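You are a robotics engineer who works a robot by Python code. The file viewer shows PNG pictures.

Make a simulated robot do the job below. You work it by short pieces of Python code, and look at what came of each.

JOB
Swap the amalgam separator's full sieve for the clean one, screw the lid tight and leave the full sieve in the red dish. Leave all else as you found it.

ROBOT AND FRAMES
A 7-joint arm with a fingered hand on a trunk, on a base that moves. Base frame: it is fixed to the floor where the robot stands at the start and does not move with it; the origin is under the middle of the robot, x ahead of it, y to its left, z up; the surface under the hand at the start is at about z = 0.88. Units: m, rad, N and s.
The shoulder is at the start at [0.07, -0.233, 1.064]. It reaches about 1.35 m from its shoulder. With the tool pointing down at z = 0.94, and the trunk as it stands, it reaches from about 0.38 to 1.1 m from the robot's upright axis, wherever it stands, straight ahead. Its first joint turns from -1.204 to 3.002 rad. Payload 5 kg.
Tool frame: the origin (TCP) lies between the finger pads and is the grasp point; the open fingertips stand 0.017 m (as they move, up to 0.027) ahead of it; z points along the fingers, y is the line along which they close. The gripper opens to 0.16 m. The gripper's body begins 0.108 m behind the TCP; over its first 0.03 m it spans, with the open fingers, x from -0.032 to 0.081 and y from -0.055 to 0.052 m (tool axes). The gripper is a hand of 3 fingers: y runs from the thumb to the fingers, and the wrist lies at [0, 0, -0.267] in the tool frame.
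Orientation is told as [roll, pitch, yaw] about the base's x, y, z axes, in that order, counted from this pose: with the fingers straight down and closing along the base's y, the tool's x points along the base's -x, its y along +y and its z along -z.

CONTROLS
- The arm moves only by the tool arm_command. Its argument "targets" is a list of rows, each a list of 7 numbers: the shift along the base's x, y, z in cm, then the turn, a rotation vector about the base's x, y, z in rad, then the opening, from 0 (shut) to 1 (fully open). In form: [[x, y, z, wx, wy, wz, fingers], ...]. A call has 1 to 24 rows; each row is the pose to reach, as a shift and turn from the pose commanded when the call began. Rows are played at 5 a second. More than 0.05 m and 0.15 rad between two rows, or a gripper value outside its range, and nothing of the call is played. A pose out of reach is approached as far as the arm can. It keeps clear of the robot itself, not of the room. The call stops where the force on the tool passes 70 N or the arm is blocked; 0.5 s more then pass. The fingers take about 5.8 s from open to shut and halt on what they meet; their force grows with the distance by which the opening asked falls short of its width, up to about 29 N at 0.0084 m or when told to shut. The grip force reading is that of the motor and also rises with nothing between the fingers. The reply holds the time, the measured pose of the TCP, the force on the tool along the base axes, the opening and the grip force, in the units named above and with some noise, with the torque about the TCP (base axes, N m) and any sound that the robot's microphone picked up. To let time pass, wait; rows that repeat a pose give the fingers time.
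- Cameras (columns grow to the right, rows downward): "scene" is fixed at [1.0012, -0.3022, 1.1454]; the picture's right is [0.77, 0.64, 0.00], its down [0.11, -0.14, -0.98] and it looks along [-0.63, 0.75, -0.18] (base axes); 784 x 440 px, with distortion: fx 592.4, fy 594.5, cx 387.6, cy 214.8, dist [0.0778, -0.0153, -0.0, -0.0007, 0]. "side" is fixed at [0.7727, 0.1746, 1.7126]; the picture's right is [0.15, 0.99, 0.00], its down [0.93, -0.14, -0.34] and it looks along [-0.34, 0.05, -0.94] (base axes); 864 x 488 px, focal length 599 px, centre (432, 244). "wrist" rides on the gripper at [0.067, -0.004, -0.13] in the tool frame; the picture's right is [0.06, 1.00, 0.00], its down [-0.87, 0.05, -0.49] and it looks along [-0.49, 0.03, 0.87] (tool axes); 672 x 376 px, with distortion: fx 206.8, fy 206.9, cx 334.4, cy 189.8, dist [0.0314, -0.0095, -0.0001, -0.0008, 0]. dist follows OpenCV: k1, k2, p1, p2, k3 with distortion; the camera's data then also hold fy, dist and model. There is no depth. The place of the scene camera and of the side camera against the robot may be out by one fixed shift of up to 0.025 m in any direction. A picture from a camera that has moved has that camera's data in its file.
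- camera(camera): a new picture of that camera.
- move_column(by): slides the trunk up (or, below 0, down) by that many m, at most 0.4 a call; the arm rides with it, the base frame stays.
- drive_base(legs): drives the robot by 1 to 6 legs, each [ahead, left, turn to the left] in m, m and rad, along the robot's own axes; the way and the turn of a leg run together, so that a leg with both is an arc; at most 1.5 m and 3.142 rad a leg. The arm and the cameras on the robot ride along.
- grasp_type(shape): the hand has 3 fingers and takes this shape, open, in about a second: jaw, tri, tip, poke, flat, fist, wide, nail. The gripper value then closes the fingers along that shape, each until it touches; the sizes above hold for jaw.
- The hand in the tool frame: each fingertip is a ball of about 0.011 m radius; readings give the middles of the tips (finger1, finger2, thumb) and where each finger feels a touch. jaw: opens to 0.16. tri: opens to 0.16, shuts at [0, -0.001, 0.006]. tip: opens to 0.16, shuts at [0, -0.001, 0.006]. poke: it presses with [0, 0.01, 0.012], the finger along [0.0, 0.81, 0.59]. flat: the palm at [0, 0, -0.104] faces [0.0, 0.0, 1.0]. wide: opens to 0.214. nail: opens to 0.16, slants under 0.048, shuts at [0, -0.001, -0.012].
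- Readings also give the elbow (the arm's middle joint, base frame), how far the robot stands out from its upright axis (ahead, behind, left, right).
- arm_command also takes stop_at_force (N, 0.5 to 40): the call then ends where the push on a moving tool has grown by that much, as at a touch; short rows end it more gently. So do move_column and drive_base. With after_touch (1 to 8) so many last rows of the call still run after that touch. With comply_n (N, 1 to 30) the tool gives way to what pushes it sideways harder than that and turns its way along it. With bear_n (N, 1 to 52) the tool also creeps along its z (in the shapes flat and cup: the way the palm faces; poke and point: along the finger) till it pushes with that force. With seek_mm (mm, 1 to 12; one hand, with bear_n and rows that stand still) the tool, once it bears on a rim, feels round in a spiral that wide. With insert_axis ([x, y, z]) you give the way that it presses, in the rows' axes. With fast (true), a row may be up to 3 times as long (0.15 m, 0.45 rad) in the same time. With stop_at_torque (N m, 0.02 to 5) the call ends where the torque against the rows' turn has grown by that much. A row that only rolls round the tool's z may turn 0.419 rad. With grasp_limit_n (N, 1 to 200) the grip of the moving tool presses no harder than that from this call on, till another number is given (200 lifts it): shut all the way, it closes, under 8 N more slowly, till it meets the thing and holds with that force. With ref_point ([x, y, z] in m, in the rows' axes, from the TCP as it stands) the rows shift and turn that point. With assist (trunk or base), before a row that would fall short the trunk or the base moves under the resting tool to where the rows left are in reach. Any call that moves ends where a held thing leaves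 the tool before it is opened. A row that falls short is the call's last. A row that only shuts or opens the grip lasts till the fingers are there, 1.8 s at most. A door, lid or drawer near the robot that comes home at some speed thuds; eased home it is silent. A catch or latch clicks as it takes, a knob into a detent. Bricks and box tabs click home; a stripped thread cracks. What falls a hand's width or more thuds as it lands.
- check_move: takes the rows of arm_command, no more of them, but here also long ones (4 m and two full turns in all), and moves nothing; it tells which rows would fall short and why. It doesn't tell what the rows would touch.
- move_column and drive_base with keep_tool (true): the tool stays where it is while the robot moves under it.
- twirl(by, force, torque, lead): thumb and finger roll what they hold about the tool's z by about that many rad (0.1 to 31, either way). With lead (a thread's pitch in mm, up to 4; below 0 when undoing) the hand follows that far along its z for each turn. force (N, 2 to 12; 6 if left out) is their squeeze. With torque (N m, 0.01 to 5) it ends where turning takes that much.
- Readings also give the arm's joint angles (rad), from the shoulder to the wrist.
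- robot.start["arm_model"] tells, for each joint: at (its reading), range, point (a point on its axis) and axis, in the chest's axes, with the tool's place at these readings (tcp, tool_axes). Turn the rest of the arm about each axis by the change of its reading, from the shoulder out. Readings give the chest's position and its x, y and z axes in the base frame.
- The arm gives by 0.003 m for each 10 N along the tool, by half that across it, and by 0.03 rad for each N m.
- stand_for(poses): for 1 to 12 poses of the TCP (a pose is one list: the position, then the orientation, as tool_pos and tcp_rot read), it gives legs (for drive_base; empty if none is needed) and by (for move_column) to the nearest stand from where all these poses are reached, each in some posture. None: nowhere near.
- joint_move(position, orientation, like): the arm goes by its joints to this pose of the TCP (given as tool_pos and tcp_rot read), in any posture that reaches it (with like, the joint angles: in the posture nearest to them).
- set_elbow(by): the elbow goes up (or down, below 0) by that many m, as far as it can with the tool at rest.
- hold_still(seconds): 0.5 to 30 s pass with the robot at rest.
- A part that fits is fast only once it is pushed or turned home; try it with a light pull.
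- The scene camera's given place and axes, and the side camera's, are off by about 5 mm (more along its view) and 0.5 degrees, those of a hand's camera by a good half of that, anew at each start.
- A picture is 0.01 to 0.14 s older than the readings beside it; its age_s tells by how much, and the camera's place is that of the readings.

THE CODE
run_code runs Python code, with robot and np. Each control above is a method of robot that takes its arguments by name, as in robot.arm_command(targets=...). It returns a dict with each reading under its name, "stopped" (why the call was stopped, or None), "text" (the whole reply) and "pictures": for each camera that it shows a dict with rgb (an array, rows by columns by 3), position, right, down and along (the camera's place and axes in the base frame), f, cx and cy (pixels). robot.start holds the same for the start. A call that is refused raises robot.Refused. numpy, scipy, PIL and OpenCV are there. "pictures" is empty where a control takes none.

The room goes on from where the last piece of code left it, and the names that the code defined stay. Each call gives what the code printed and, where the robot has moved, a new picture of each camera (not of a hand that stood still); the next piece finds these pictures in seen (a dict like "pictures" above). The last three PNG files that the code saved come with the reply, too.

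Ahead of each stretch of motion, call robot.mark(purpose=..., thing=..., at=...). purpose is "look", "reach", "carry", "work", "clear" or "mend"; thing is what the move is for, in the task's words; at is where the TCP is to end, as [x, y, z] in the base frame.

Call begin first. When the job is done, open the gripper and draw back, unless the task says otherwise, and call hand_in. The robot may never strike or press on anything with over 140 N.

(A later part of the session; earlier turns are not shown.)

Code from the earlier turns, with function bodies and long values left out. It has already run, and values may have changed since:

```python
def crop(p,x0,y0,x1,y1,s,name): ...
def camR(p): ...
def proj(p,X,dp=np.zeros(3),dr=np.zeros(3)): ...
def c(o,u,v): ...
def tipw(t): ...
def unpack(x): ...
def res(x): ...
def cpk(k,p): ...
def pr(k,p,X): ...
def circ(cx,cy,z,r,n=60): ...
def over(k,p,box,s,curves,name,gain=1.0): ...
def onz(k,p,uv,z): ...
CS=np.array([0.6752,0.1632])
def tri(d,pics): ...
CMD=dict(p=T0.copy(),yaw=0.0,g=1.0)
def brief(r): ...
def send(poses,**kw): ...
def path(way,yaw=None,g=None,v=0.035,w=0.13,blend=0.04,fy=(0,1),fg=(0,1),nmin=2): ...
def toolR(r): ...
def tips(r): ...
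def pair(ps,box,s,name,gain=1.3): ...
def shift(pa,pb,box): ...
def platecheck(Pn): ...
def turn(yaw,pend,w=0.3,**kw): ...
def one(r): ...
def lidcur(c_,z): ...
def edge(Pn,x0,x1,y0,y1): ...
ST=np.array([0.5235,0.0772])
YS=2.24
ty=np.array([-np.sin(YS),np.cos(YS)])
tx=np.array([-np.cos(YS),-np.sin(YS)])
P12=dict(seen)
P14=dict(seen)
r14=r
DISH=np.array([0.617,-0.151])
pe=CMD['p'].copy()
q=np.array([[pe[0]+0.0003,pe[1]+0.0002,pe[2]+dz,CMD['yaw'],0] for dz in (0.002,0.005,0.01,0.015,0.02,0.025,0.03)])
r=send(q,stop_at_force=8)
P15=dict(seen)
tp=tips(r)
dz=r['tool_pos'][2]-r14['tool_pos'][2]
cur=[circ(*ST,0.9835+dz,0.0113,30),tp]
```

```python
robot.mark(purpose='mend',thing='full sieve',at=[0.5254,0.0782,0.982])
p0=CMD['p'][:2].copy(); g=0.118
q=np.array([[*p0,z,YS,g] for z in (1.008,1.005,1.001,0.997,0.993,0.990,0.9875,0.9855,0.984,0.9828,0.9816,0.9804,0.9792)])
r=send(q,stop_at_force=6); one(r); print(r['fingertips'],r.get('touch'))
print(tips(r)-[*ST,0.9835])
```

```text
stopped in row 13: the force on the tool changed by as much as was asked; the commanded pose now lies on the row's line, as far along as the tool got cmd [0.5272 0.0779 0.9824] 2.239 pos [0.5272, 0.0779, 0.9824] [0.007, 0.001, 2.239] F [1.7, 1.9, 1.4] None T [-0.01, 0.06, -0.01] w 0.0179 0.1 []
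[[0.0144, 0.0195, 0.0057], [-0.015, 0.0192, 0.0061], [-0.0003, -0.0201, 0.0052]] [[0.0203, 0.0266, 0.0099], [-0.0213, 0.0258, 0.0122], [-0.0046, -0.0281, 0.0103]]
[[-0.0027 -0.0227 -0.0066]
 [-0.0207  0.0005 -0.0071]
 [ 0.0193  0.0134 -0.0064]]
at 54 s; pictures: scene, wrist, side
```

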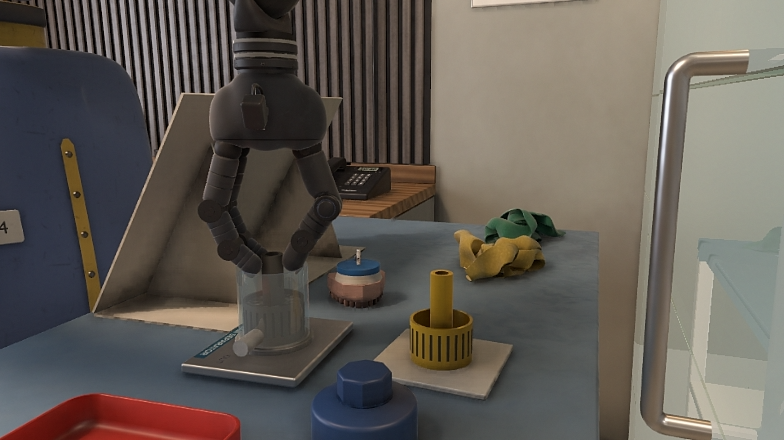

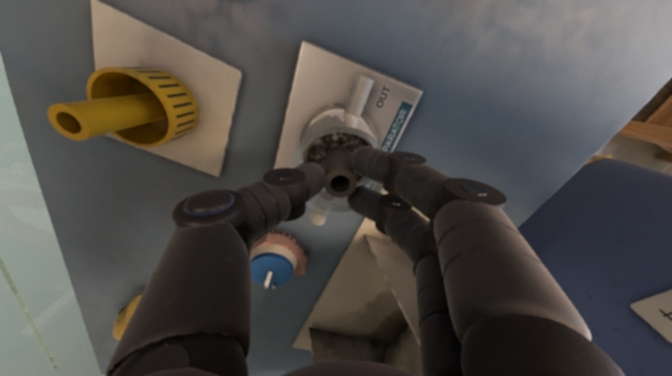

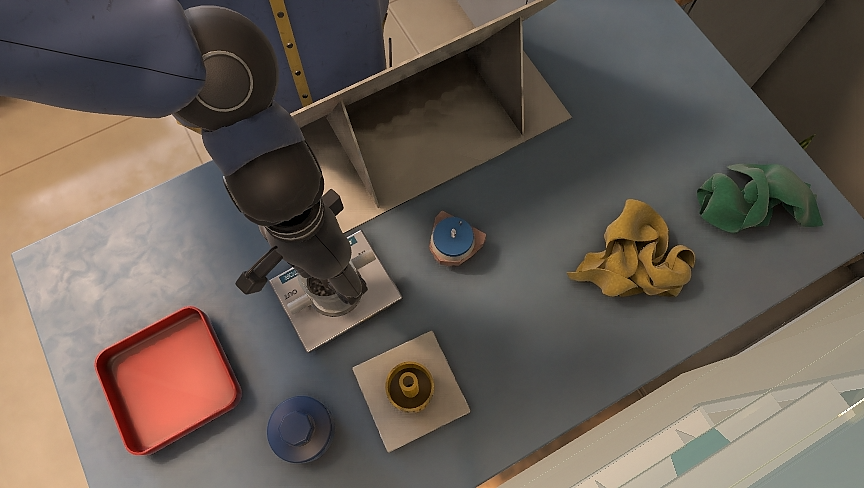

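```python
P16=dict(seen); r16=r
tp=tips(r)
cur=[circ(*ST,0.9835,0.0113,30),tp]
over('scene',P16['scene'],(215,215,330,315),9,cur,'a.png',2.2)
pair([P14['wrist'],P16['wrist']],(300,135,385,220),9,'b.png',2.2)
```

```text
at 54 s; pictures: a.png, b.png
```

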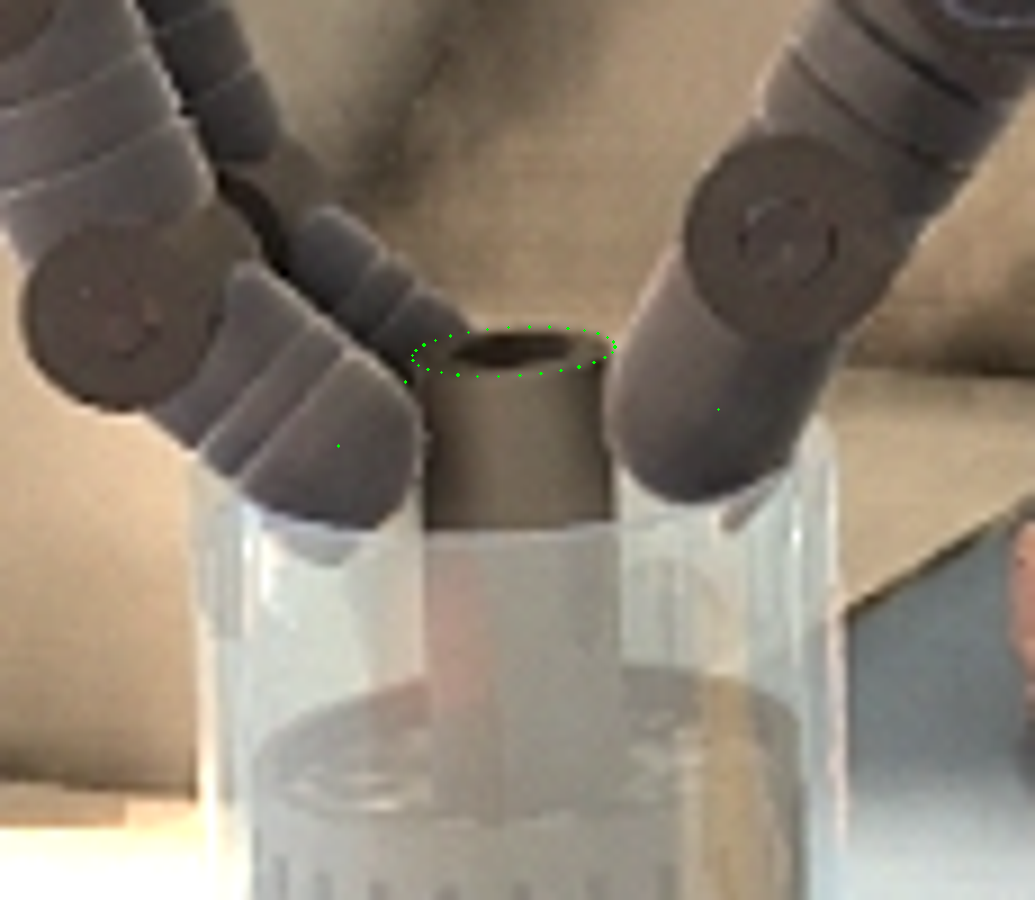

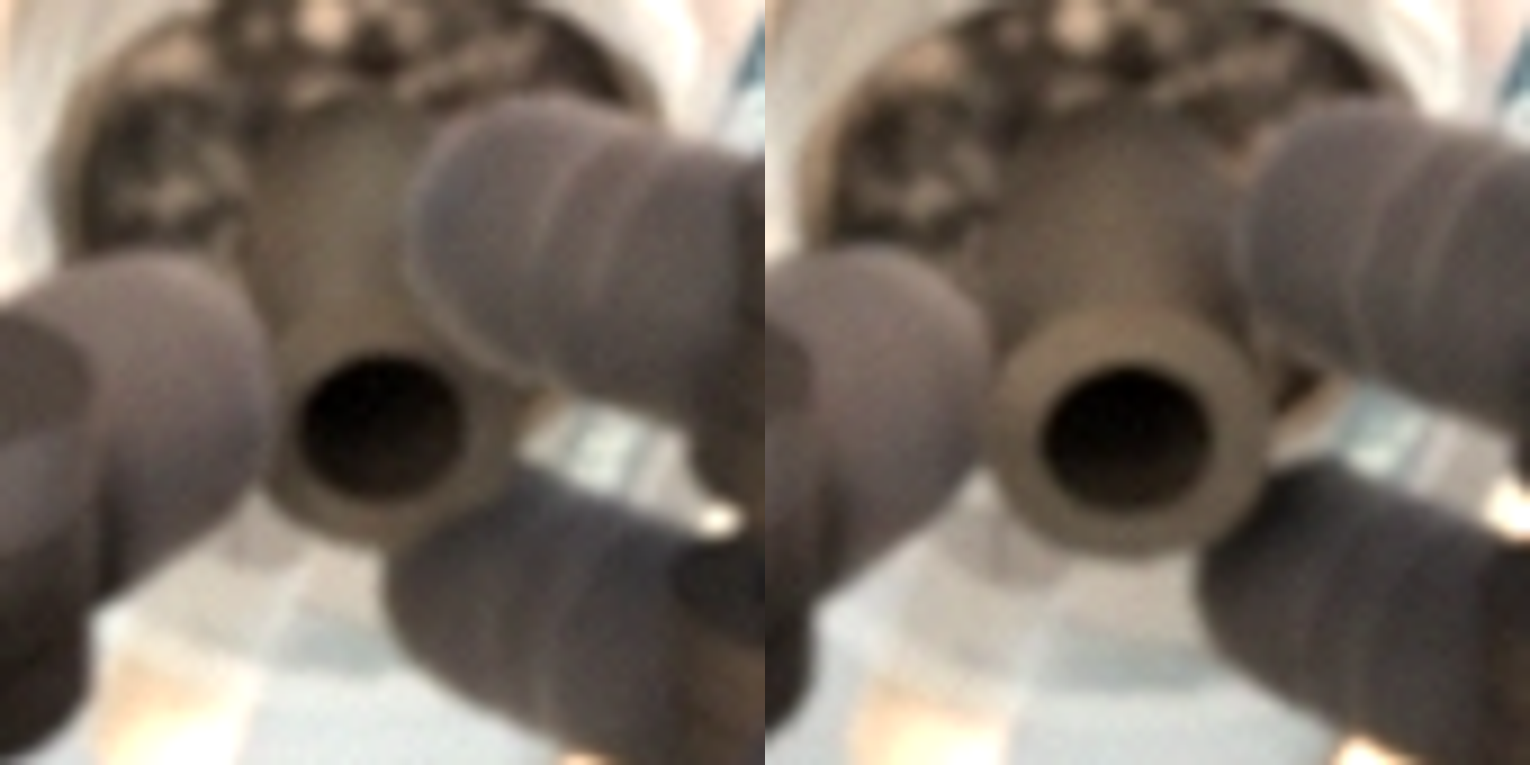

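```python
p0=CMD['p'].copy(); p0[:2]+=-0.0005*tx
q=np.array([[*p0[:2],p0[2]+dz,YS,g] for dz,g in [(-0.001,0.099),(-0.002,0.099),(-0.0027,0.099),(-0.0027,0.099),(-0.0027,0)]])
r=send(q,grasp_limit_n=13); one(r); print(r['fingertips'],r.get('touch'))
print(tips(r)-[*ST,0.9835]); r17=r
P17={k:robot.camera(camera=k)['pictures'][k] for k in ('wrist','scene')}
if tips(r)[:,2].max()<0.9785:
    robot.mark(purpose='carry',thing='full sieve',at=[*map(float,DISH),0.968])
    pe=CMD['p'].copy()
    q=np.array([[pe[0],pe[1],pe[2]+dz,CMD['yaw'],0] for dz in (0.002,0.004,0.007,0.011,0.015,0.02,0.025)])
    r=send(q,stop_at_force=10); one(r); print(r['fingertips'],r.get('touch'))
```

```text
stopped in row 3: the held thing left the tool; the commanded pose is now the measured one cmd [0.5254 0.0785 0.9823] 2.239 pos [0.5254, 0.0785, 0.9823] [0.007, 0.001, 2.239] F [2.4, 0.4, 1.5] None T [0.01, 0.0, -0.01] w 0.0161 0.1 []
[[0.0152, 0.0187, 0.0063], [-0.0154, 0.0172, 0.0055], [-0.0003, -0.0201, 0.0052]] [[0.0204, 0.0276, 0.01], [-0.0203, 0.0272, 0.0107], [-0.0024, -0.03, 0.0096]]
[[-0.0034 -0.0222 -0.0074]
 [-0.0212  0.0027 -0.0066]
 [ 0.0175  0.014  -0.0065]]
None cmd [0.5254 0.0785 1.0073] 2.239 pos [0.526, 0.0798, 1.0064] [0.005, 0.001, 2.241] F [-0.5, -0.9, -0.8] None T [0.02, 0.01, 0.02] w 0.0092 13.3 []
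[[0.0153, 0.0154, 0.0066], [-0.0144, 0.0134, 0.0059], [0.0007, -0.0153, 0.0047]] [[0.0086, 0.0103, 0.0062], [-0.0088, 0.0085, 0.0064], [0.0, -0.0068, 0.0059]]
at 57 s; pictures: scene, wrist, side
```

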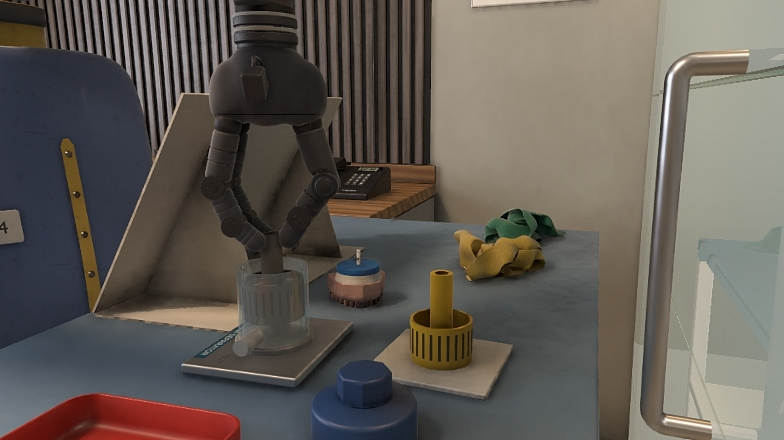

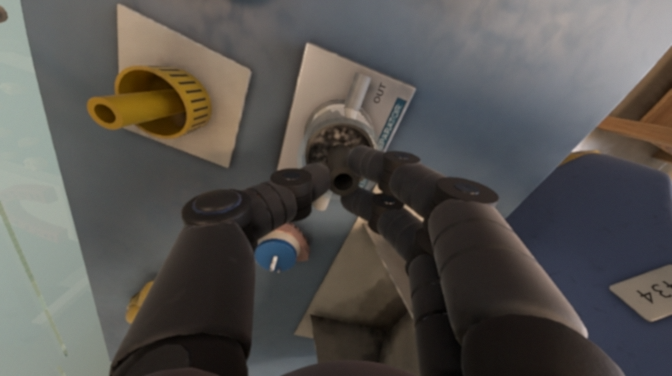

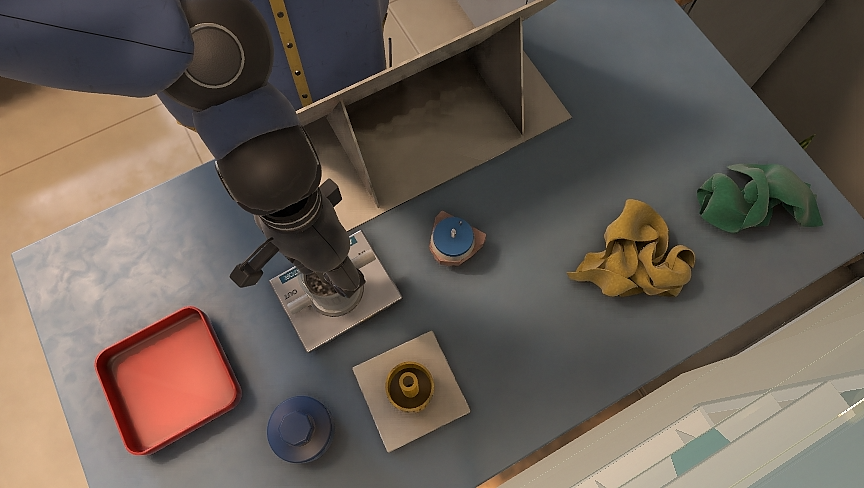

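```python
P18=dict(seen); r18=r
pair([P17['scene'],P18['scene']],(220,200,325,350),6,'a.png',2.0)
pair([P17['wrist'],P18['wrist']],(300,135,385,220),9,'b.png',2.2)
```

```text
at 57 s; pictures: a.png, b.png
```

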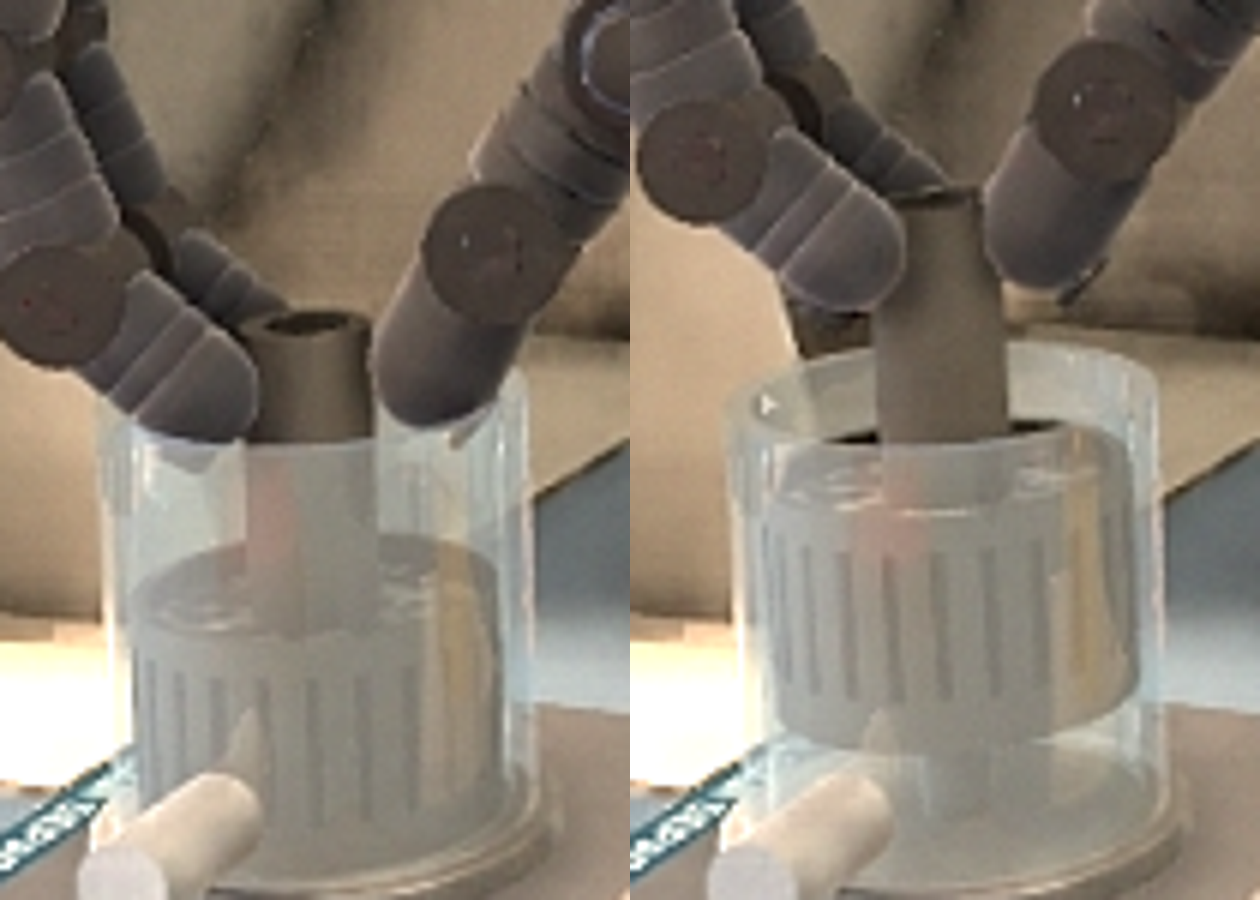

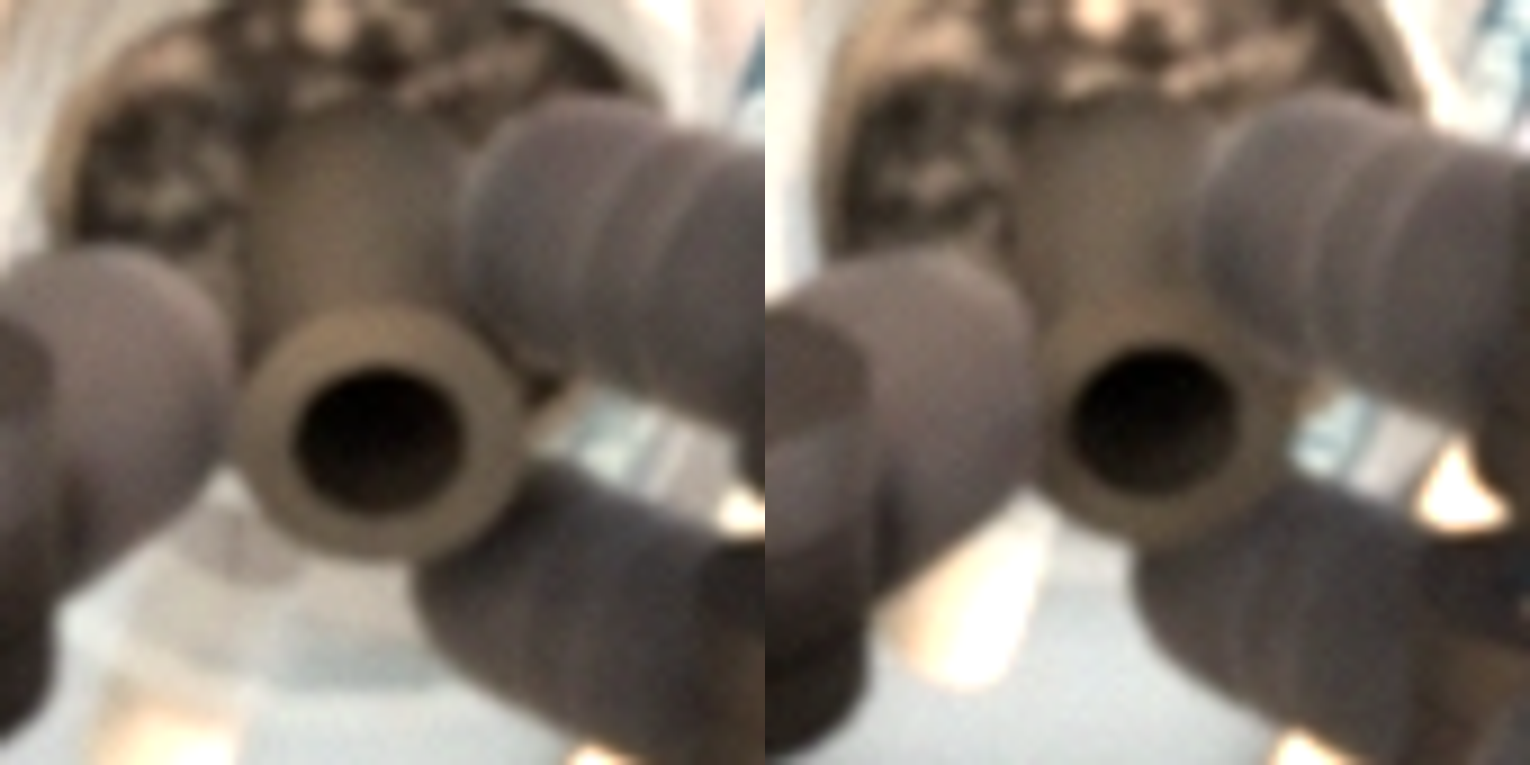

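```python
import time
time.sleep(3)
P19={k:robot.camera(camera=k)['pictures'][k] for k in ('wrist','scene')}
print(shift(P18['scene'],P19['scene'],(250,280,300,322)))
print(shift(P18['wrist'],P19['wrist'],(331,170,356,195)))
over('scene',P19['scene'],(230,290,320,360),12,[],'a.png',1.8)
pair([P18['scene'],P19['scene']],(220,200,325,350),6,'b.png',2.0)
```

```text
(array([-0.0182, -0.0626]), 0.9935676395253062)
(array([ 0.0635, -0.0658]), 0.9976284981008539)
at 57 s; pictures: a.png, b.png
```

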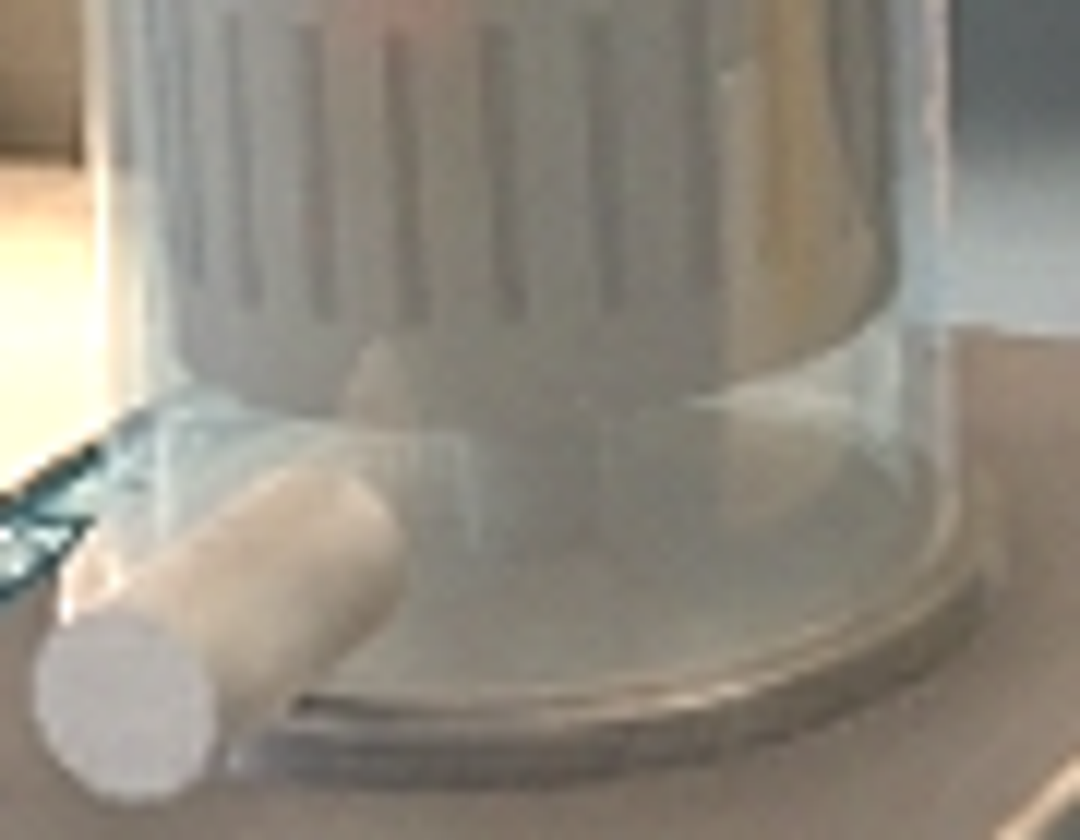

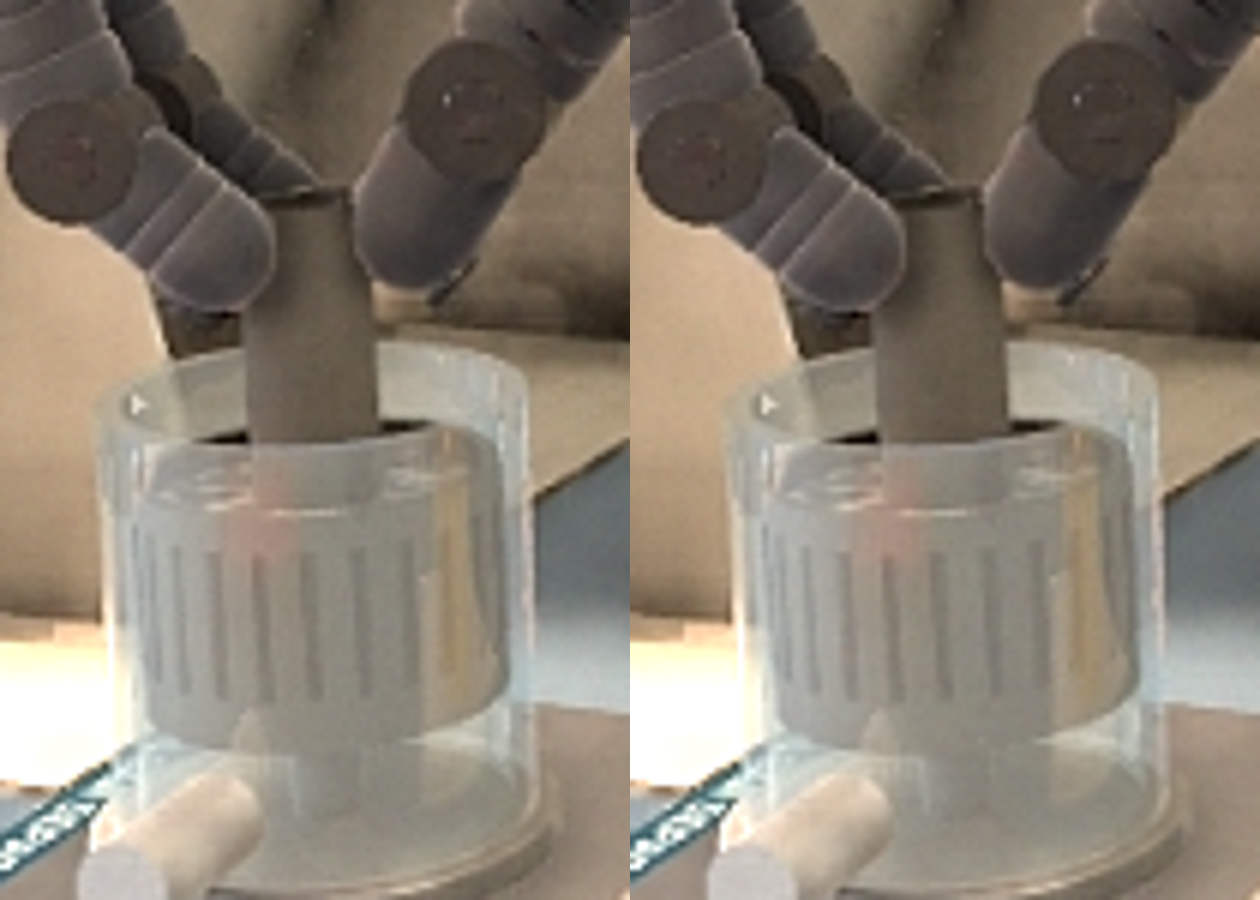

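```python
robot.mark(purpose='carry',thing='full sieve',at=[*map(float,DISH),0.972])
pe=CMD['p'].copy(); pe[:2]+=0.0007*ty
q=np.array([[pe[0],pe[1],pe[2]+dz,CMD['yaw'],0] for dz in np.arange(0.003,0.049,0.005)])
r=send(q,stop_at_force=4); one(r); print(r['t'],r['fingertips'],r.get('touch'))
P20={k:robot.camera(camera=k)['pictures'][k] for k in ('wrist','scene')}
print(shift(P18['wrist'],P20['wrist'],(331,170,356,195)))
over('scene',P20['scene'],(215,160,330,360),6,[],'a.png',1.8)
pair([P18['wrist'],P20['wrist']],(300,125,385,220),9,'b.png',2.2)
```

```text
None cmd [0.5249 0.0781 1.0553] 2.239 pos [0.5234, 0.0795, 1.0542] [0.005, 0.001, 2.239] F [0.5, 0.2, -1.2] None T [0.02, -0.02, -0.02] w 0.0092 13.1 []
59.2 [[0.0153, 0.0154, 0.0066], [-0.0144, 0.0134, 0.0059], [0.0002, -0.016, 0.0044]] [[0.0091, 0.01, 0.006], [-0.0091, 0.0088, 0.0059], [-0.0003, -0.0066, 0.0045]]
(array([ 0.1129, -0.4421]), 0.9894645218645016)
at 59 s; pictures: scene, wrist, side, a.png, b.png
```

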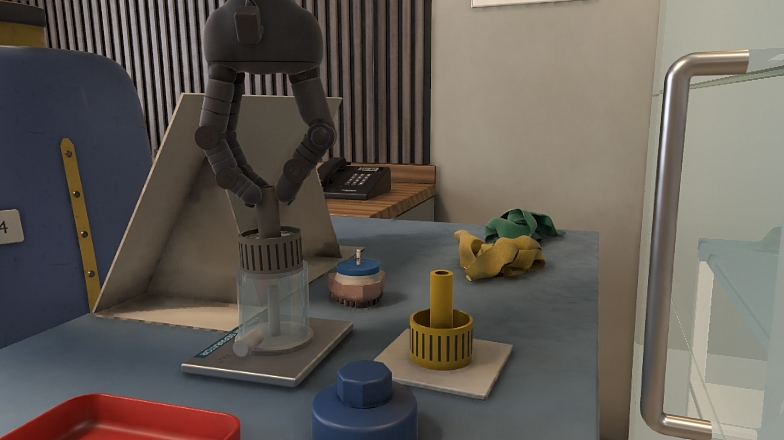

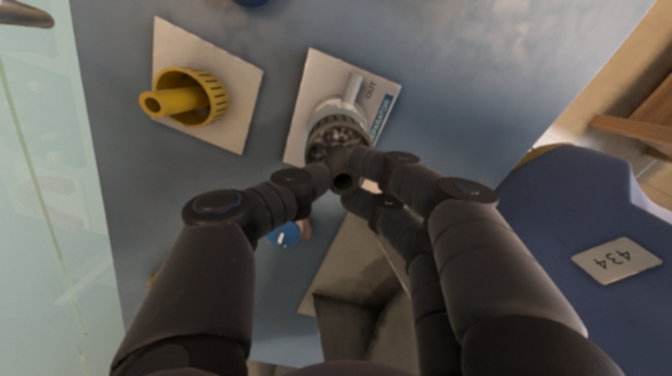

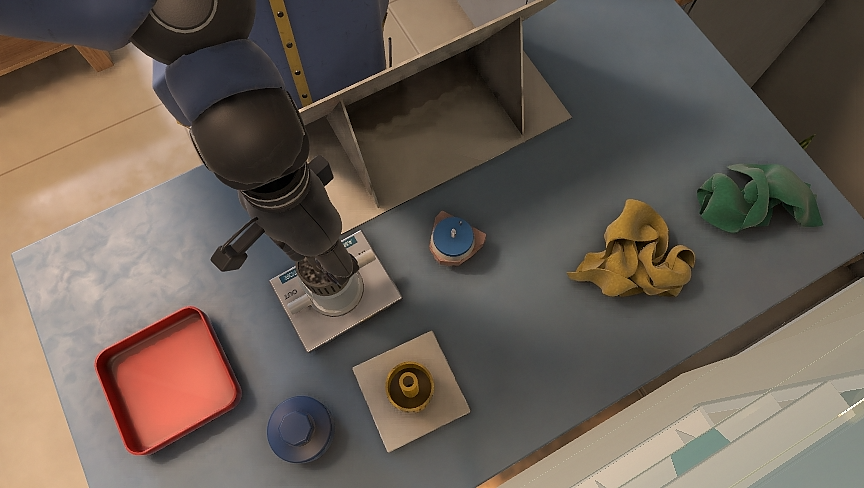

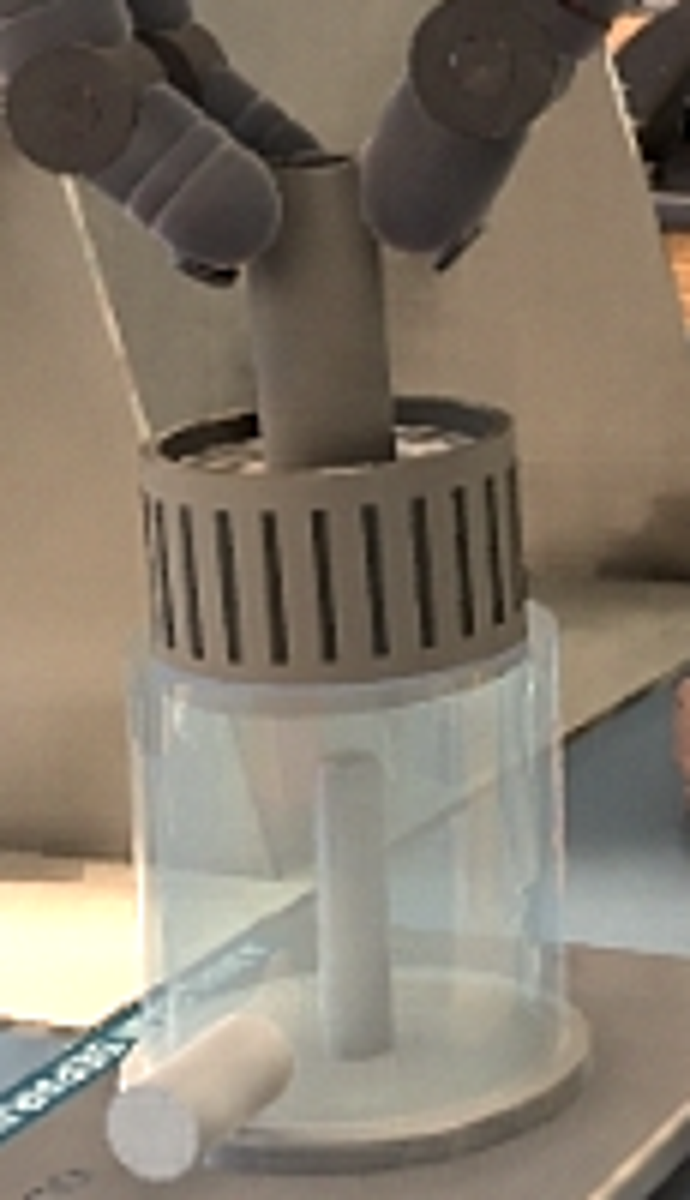

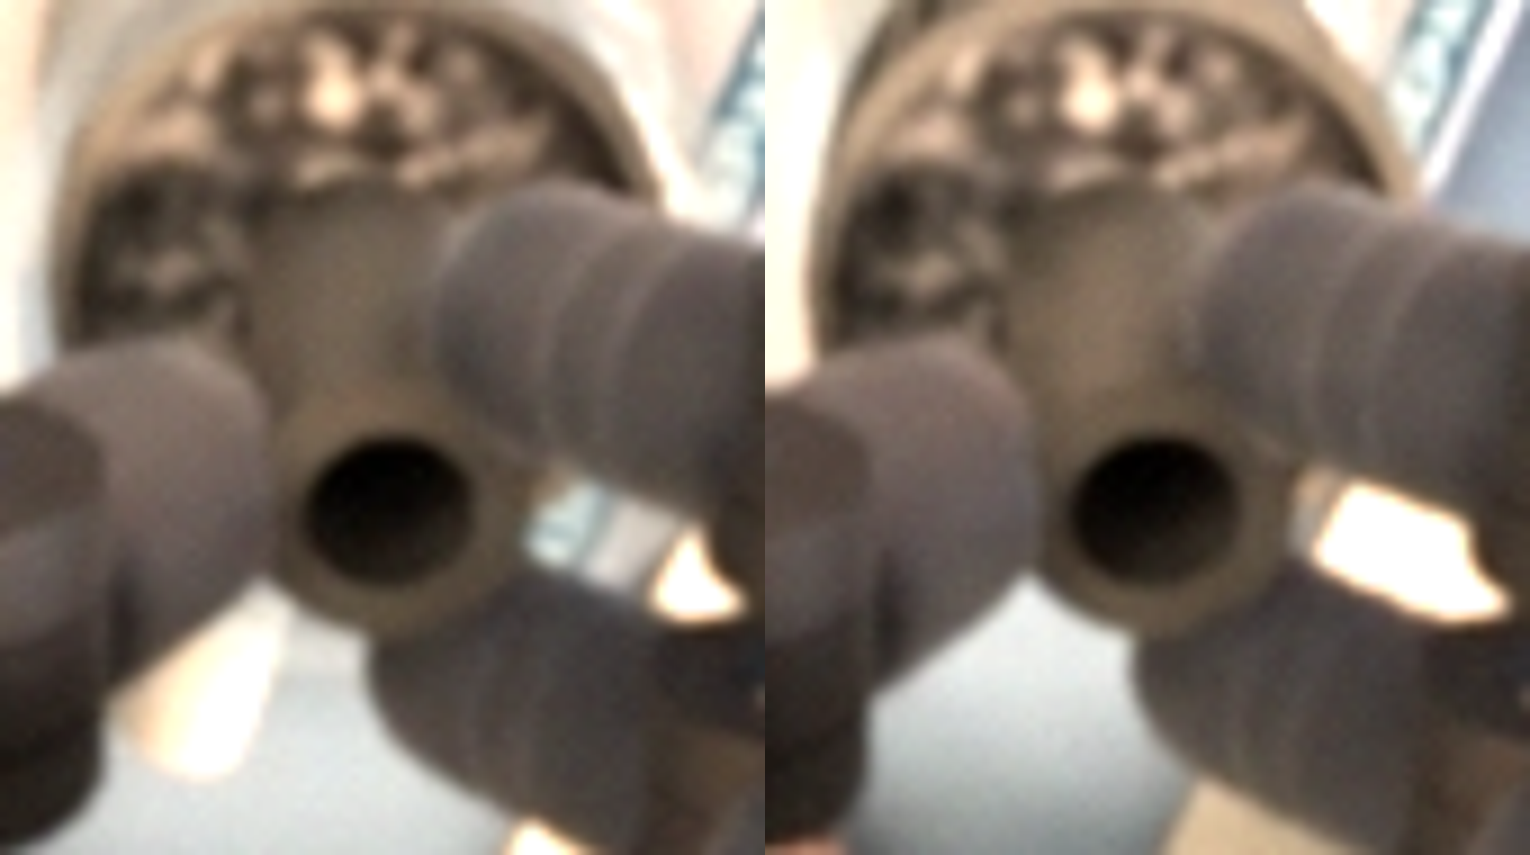

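```python
def hole(p):
    a=np.asarray(p['rgb']).astype(float).mean(2)[170:194,331:356]
    lo=np.percentile(a,10); hi=np.percentile(a,70)
    w=np.clip(((lo+hi)/2-a)/(0.5*(hi-lo))+0.5,0,1); yy,xx=np.mgrid[170:194,331:356]
    return (w*xx).sum()/w.sum(),(w*yy).sum()/w.sum(),w.sum()
h=[hole(p['wrist']) for p in (P18,P19,P20)]; print(h)
if abs(h[2][1]-h[1][1])<0.4:
    p0=CMD['p'].copy()
    q1=np.array([[*p0[:2],p0[2]+dz,YS,0] for dz in (0.003,0.008,0.014)])
    save=CMD['p'].copy(); CMD['p']=q1[-1,:3].copy()
    q2=path([[*p0[:2],1.085],[*DISH,1.06],[*DISH,0.979]],yaw=YS,blend=0.05,v=0.024)
    CMD['p']=save
    q=np.vstack([q1,q2]); print(len(q))
    r=send(q); one(r)
    if not r['stopped']:
        q=np.array([[*DISH,z,YS,0] for z in (0.976,0.974,0.9725,0.971,0.9695,0.968,0.9665,0.965)])
        r=send(q,stop_at_force=2.0); one(r); print(r['fingertips'],r.get('touch'))
```

```text
[(np.float64(342.31818637777104), np.float64(181.02959173437657), np.float64(221.53333333333333)), (np.float64(342.2768021162467), np.float64(181.02255860092586), np.float64(219.49999999999997)), (np.float64(342.17774411103505), np.float64(180.79554784478546), np.float64(220.02150537634407))]
21
None cmd [ 0.617 -0.151  0.979] 2.24 pos [0.6169, -0.1518, 0.9788] [0.005, 0.001, 2.239] F [0.7, -0.3, -1.4] None T [0.01, 0.01, -0.01] w 0.0083 12.7 []
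stopped in row 6: the force on the tool changed by as much as was asked; the commanded pose now lies on the row's line, as far along as the tool got cmd [ 0.6167 -0.1522  0.9701] 2.239 pos [0.6167, -0.1522, 0.9701] [0.007, 0.001, 2.239] F [-0.4, -0.3, -1.6] None T [-0.03, 0.01, 0.03] w 0.0082 13.3 []
[[0.0156, 0.0153, 0.0067], [-0.0144, 0.0134, 0.0059], [-0.0003, -0.0154, 0.0051]] [[0.0091, 0.0095, 0.0056], [-0.0095, 0.0077, 0.0062], [-0.0006, -0.0081, 0.0053]]
at 66 s; pictures: scene, wrist, side
```

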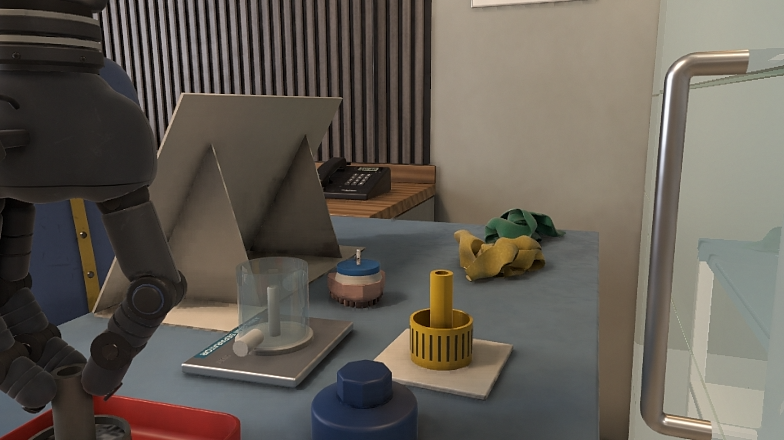

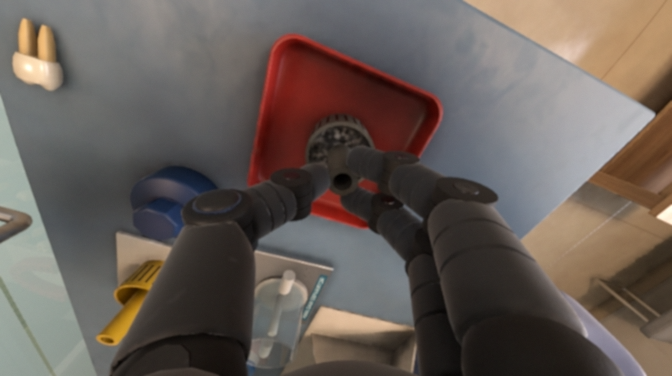

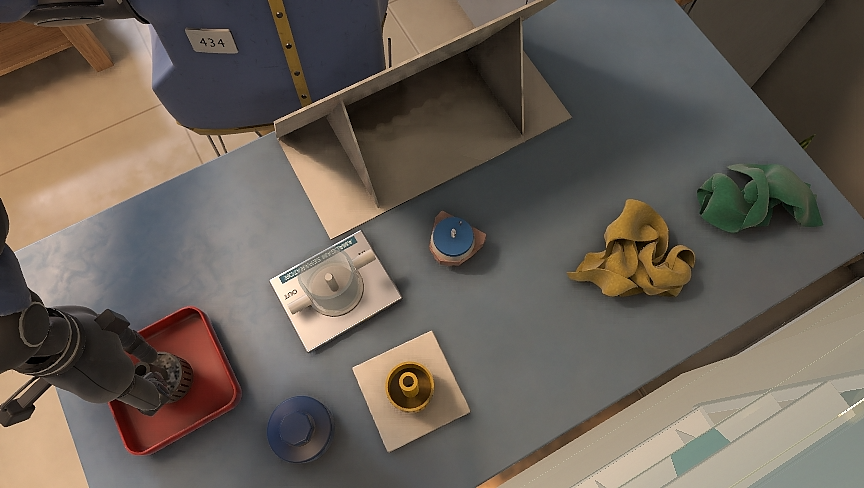

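```python
P21=dict(seen); r21=r
p0=CMD['p'].copy()
robot.mark(purpose='clear',thing='full sieve',at=[*map(float,p0[:2]),0.9693])
r=send(np.array([[*p0[:2],p0[2]-0.0008,YS,0.0],[*p0[:2],p0[2]-0.0008,YS,0.2]])); one(r)
GC=CS+np.array([0.0025,0.0013])
robot.mark(purpose='reach',thing='clean sieve',at=[*map(float,GC),0.971])
q=path([[*p0[:2],1.035],[*GC,1.035],[*GC,0.973]],blend=0.04,v=0.03); print(q)
r=send(q); one(r)
P22={k:robot.camera(camera=k)['pictures'][k] for k in ('wrist','scene')}
tp=tips(r); print(tp-[*CS,0.9719])
over('scene',P22['scene'],(385,215,505,375),7,[tp],'a.png',1.8)
pair([P17['wrist'],P22['wrist']],(300,125,385,220),9,'b.png',1.8)
```

```text
None cmd [ 0.6167 -0.1522  0.9693] 2.24 pos [0.6171, -0.1509, 0.9688] [0.005, 0.001, 2.239] F [0.1, 1.1, 0.8] None T [0.0, -0.02, 0.01] w 0.0308 0.1 []
[[ 0.6167 -0.1522  0.983   2.24    0.2   ]
 [ 0.6167 -0.1522  1.0003  2.24    0.2   ]
 [ 0.6174 -0.1487  1.0201  2.24    0.2   ]
 [ 0.6207 -0.1315  1.0336  2.24    0.2   ]
 [ 0.6254 -0.107   1.035   2.24    0.2   ]
 [ 0.6305 -0.0805  1.035   2.24    0.2   ]
 [ 0.6358 -0.0529  1.035   2.24    0.2   ]
 [ 0.6413 -0.0243  1.035   2.24    0.2   ]
 [ 0.6469  0.0047  1.035   2.24    0.2   ]
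 [ 0.6525  0.0337  1.035   2.24    0.2   ]
 [ 0.658   0.0622  1.035   2.24    0.2   ]
 [ 0.6633  0.0899  1.035   2.24    0.2   ]
 [ 0.6684  0.1163  1.035   2.24    0.2   ]
 [ 0.6732  0.141   1.0345  2.24    0.2   ]
 [ 0.6768  0.1598  1.0234  2.24    0.2   ]
 [ 0.6777  0.1645  1.004   2.24    0.2   ]
 [ 0.6777  0.1645  0.9867  2.24    0.2   ]
 [ 0.6777  0.1645  0.973   2.24    0.2   ]]
None cmd [0.6777 0.1645 0.973 ] 2.24 pos [0.6751, 0.1674, 0.9733] [0.005, 0.001, 2.241] F [-0.3, -0.3, 0.2] None T [-0.03, -0.03, 0.02] w 0.0313 0.1 []
[[-0.0124 -0.0243 -0.0049]
 [-0.0298 -0.0001 -0.0051]
 [ 0.0215  0.0205 -0.0034]]
at 71 s; pictures: scene, wrist, side, a.png, b.png
```

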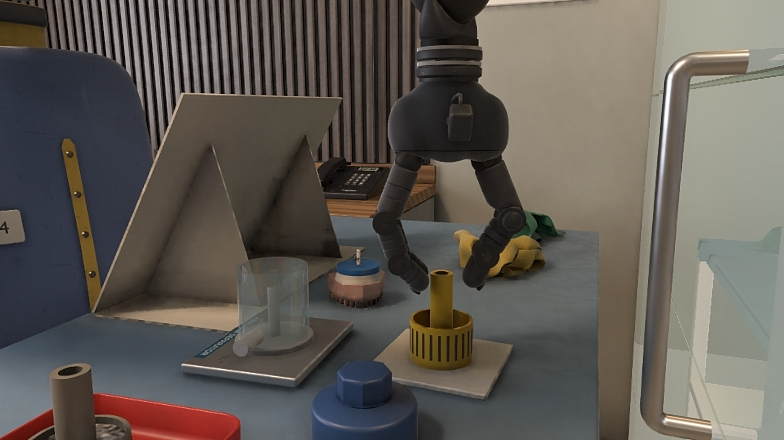

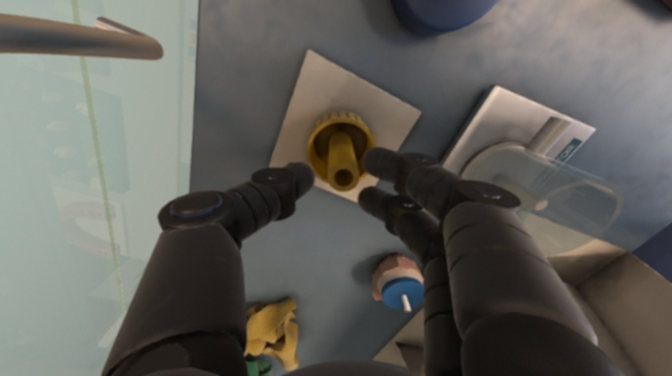

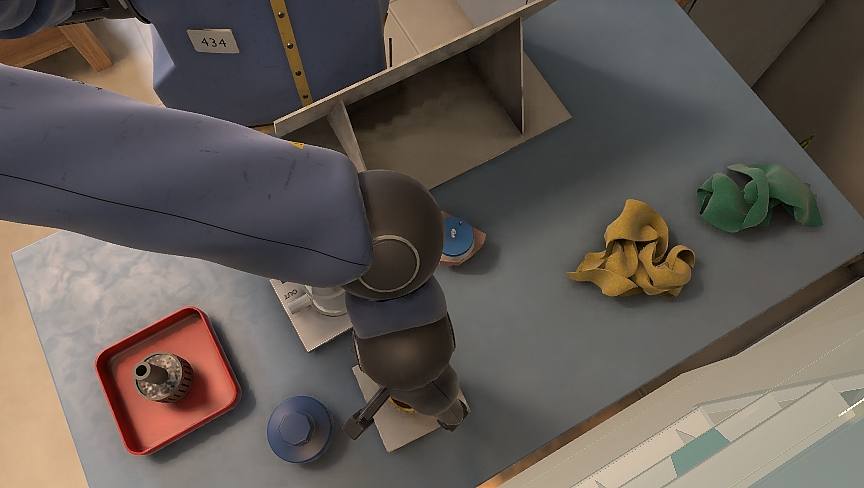

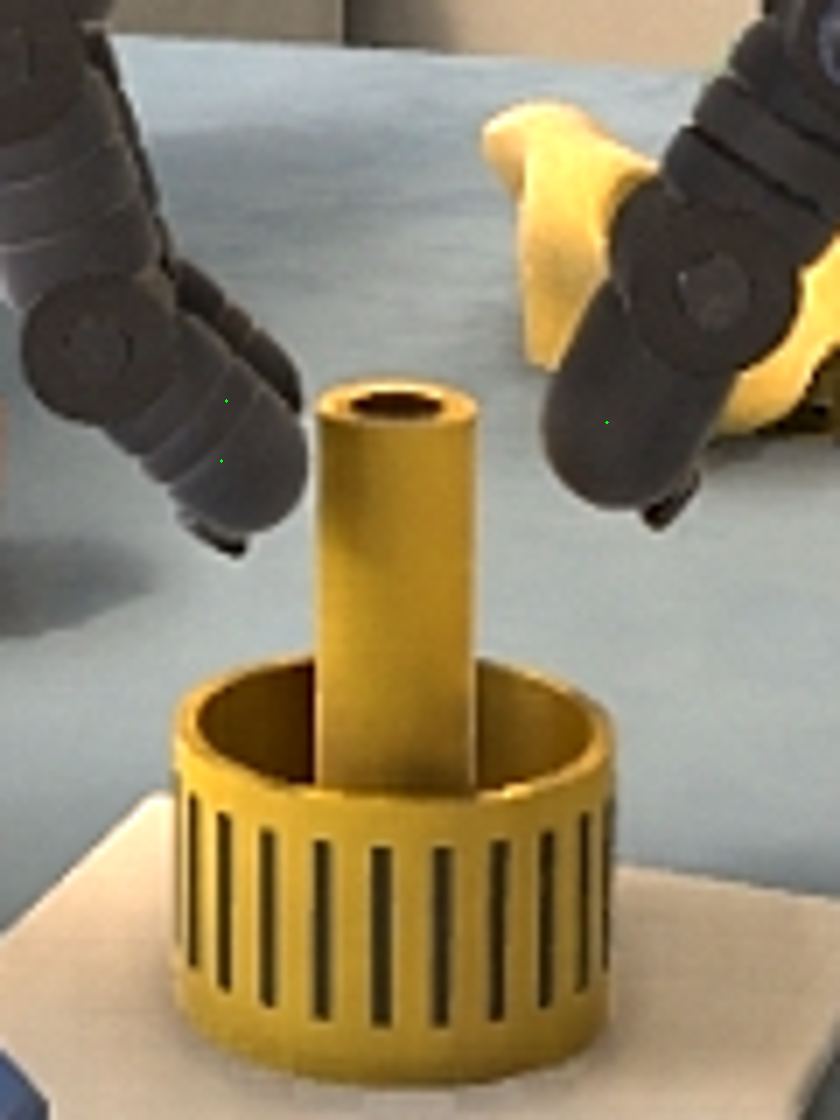

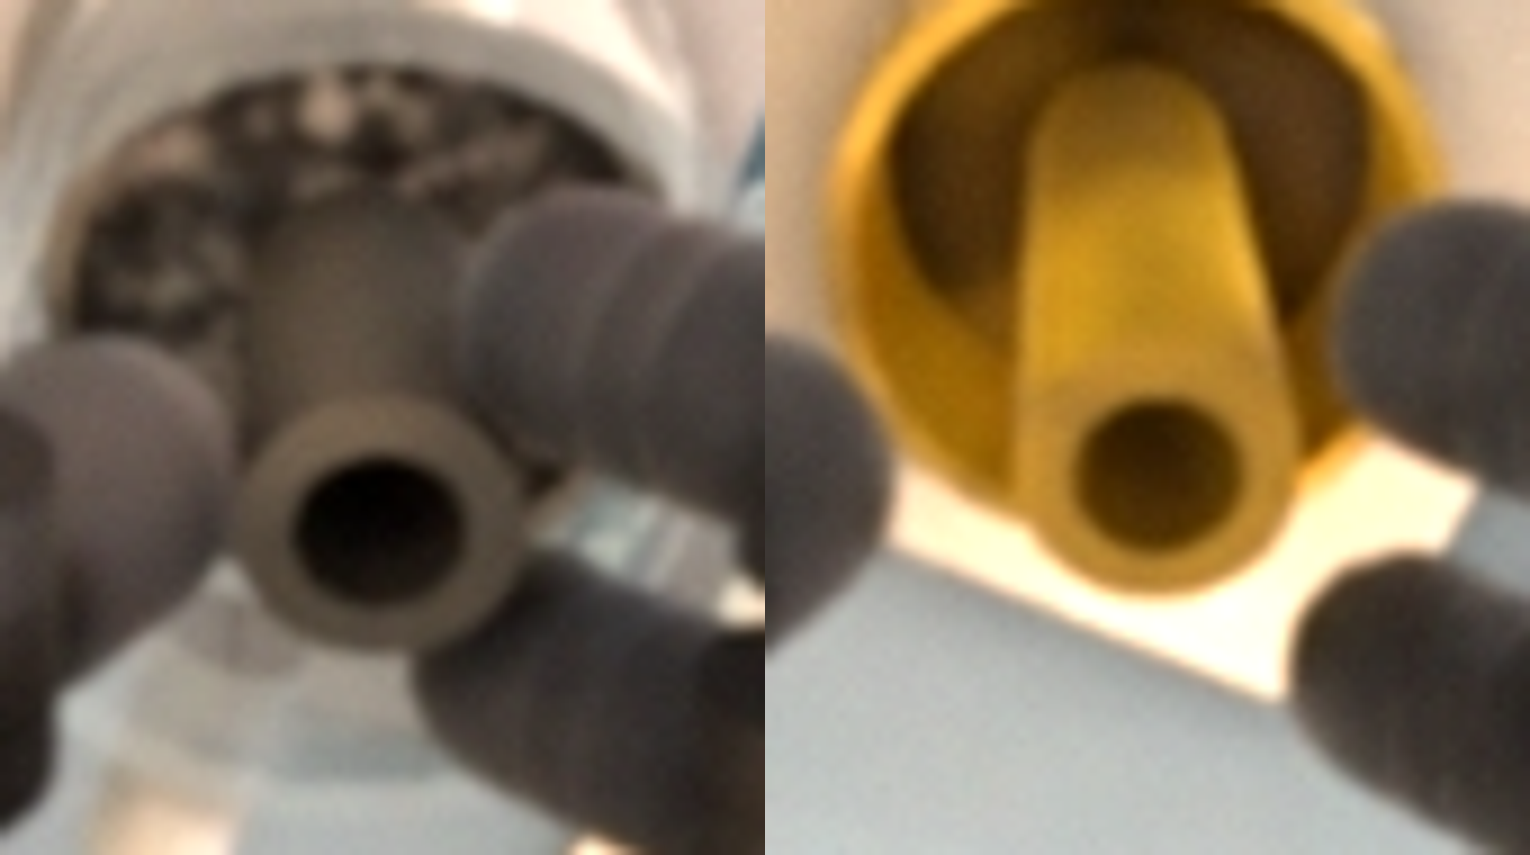

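```python
CMD['p']=np.array(r['tool_pos'])
pe=CMD['p']+np.array([*(0.0036*tx+0.0003*ty),-0.0028])
r=send(np.array([[*pe,YS,0.17],[*pe,YS,0.15],[*pe,YS,0.0]]),grasp_limit_n=13); one(r); print(r['fingertips'],r.get('touch'))
P23={k:robot.camera(camera=k)['pictures'][k] for k in ('wrist','scene')}; r23=r
tp=tips(r); print(tp-[*CS,0.9719])
pair([P22['scene'],P23['scene']],(385,215,505,375),6,'a.png',1.8)
pair([P17['wrist'],P23['wrist']],(300,105,385,220),8,'b.png',1.8)
cur=[circ(*ST,0.948,0.0055,20),circ(*ST,0.897,0.0055,20),circ(*ST,0.972,0.0325)]
over('scene',P21['scene'],(228,245,320,360),9,cur,'c.png',1.5)
```

```text
None cmd [0.6771 0.1644 0.9705] 2.24 pos [0.6795, 0.1647, 0.9707] [0.007, 0.001, 2.239] F [0.4, 0.5, -0.3] [-0.14, -0.14, 0.34] T [0.01, -0.03, -0.02] w 0.0098 13.0 []
[[0.015, 0.0138, 0.0065], [-0.0142, 0.0136, 0.0058], [0.0003, -0.0161, 0.0043]] [[0.0087, 0.008, 0.0066], [-0.009, 0.0083, 0.0057], [0.0006, -0.0069, 0.005]]
[[ 0.0027 -0.0189 -0.0076]
 [-0.0152  0.0042 -0.0069]
 [ 0.0171  0.0112 -0.0056]]
at 73 s; pictures: scene, wrist, side, a.png, b.png, c.png
```

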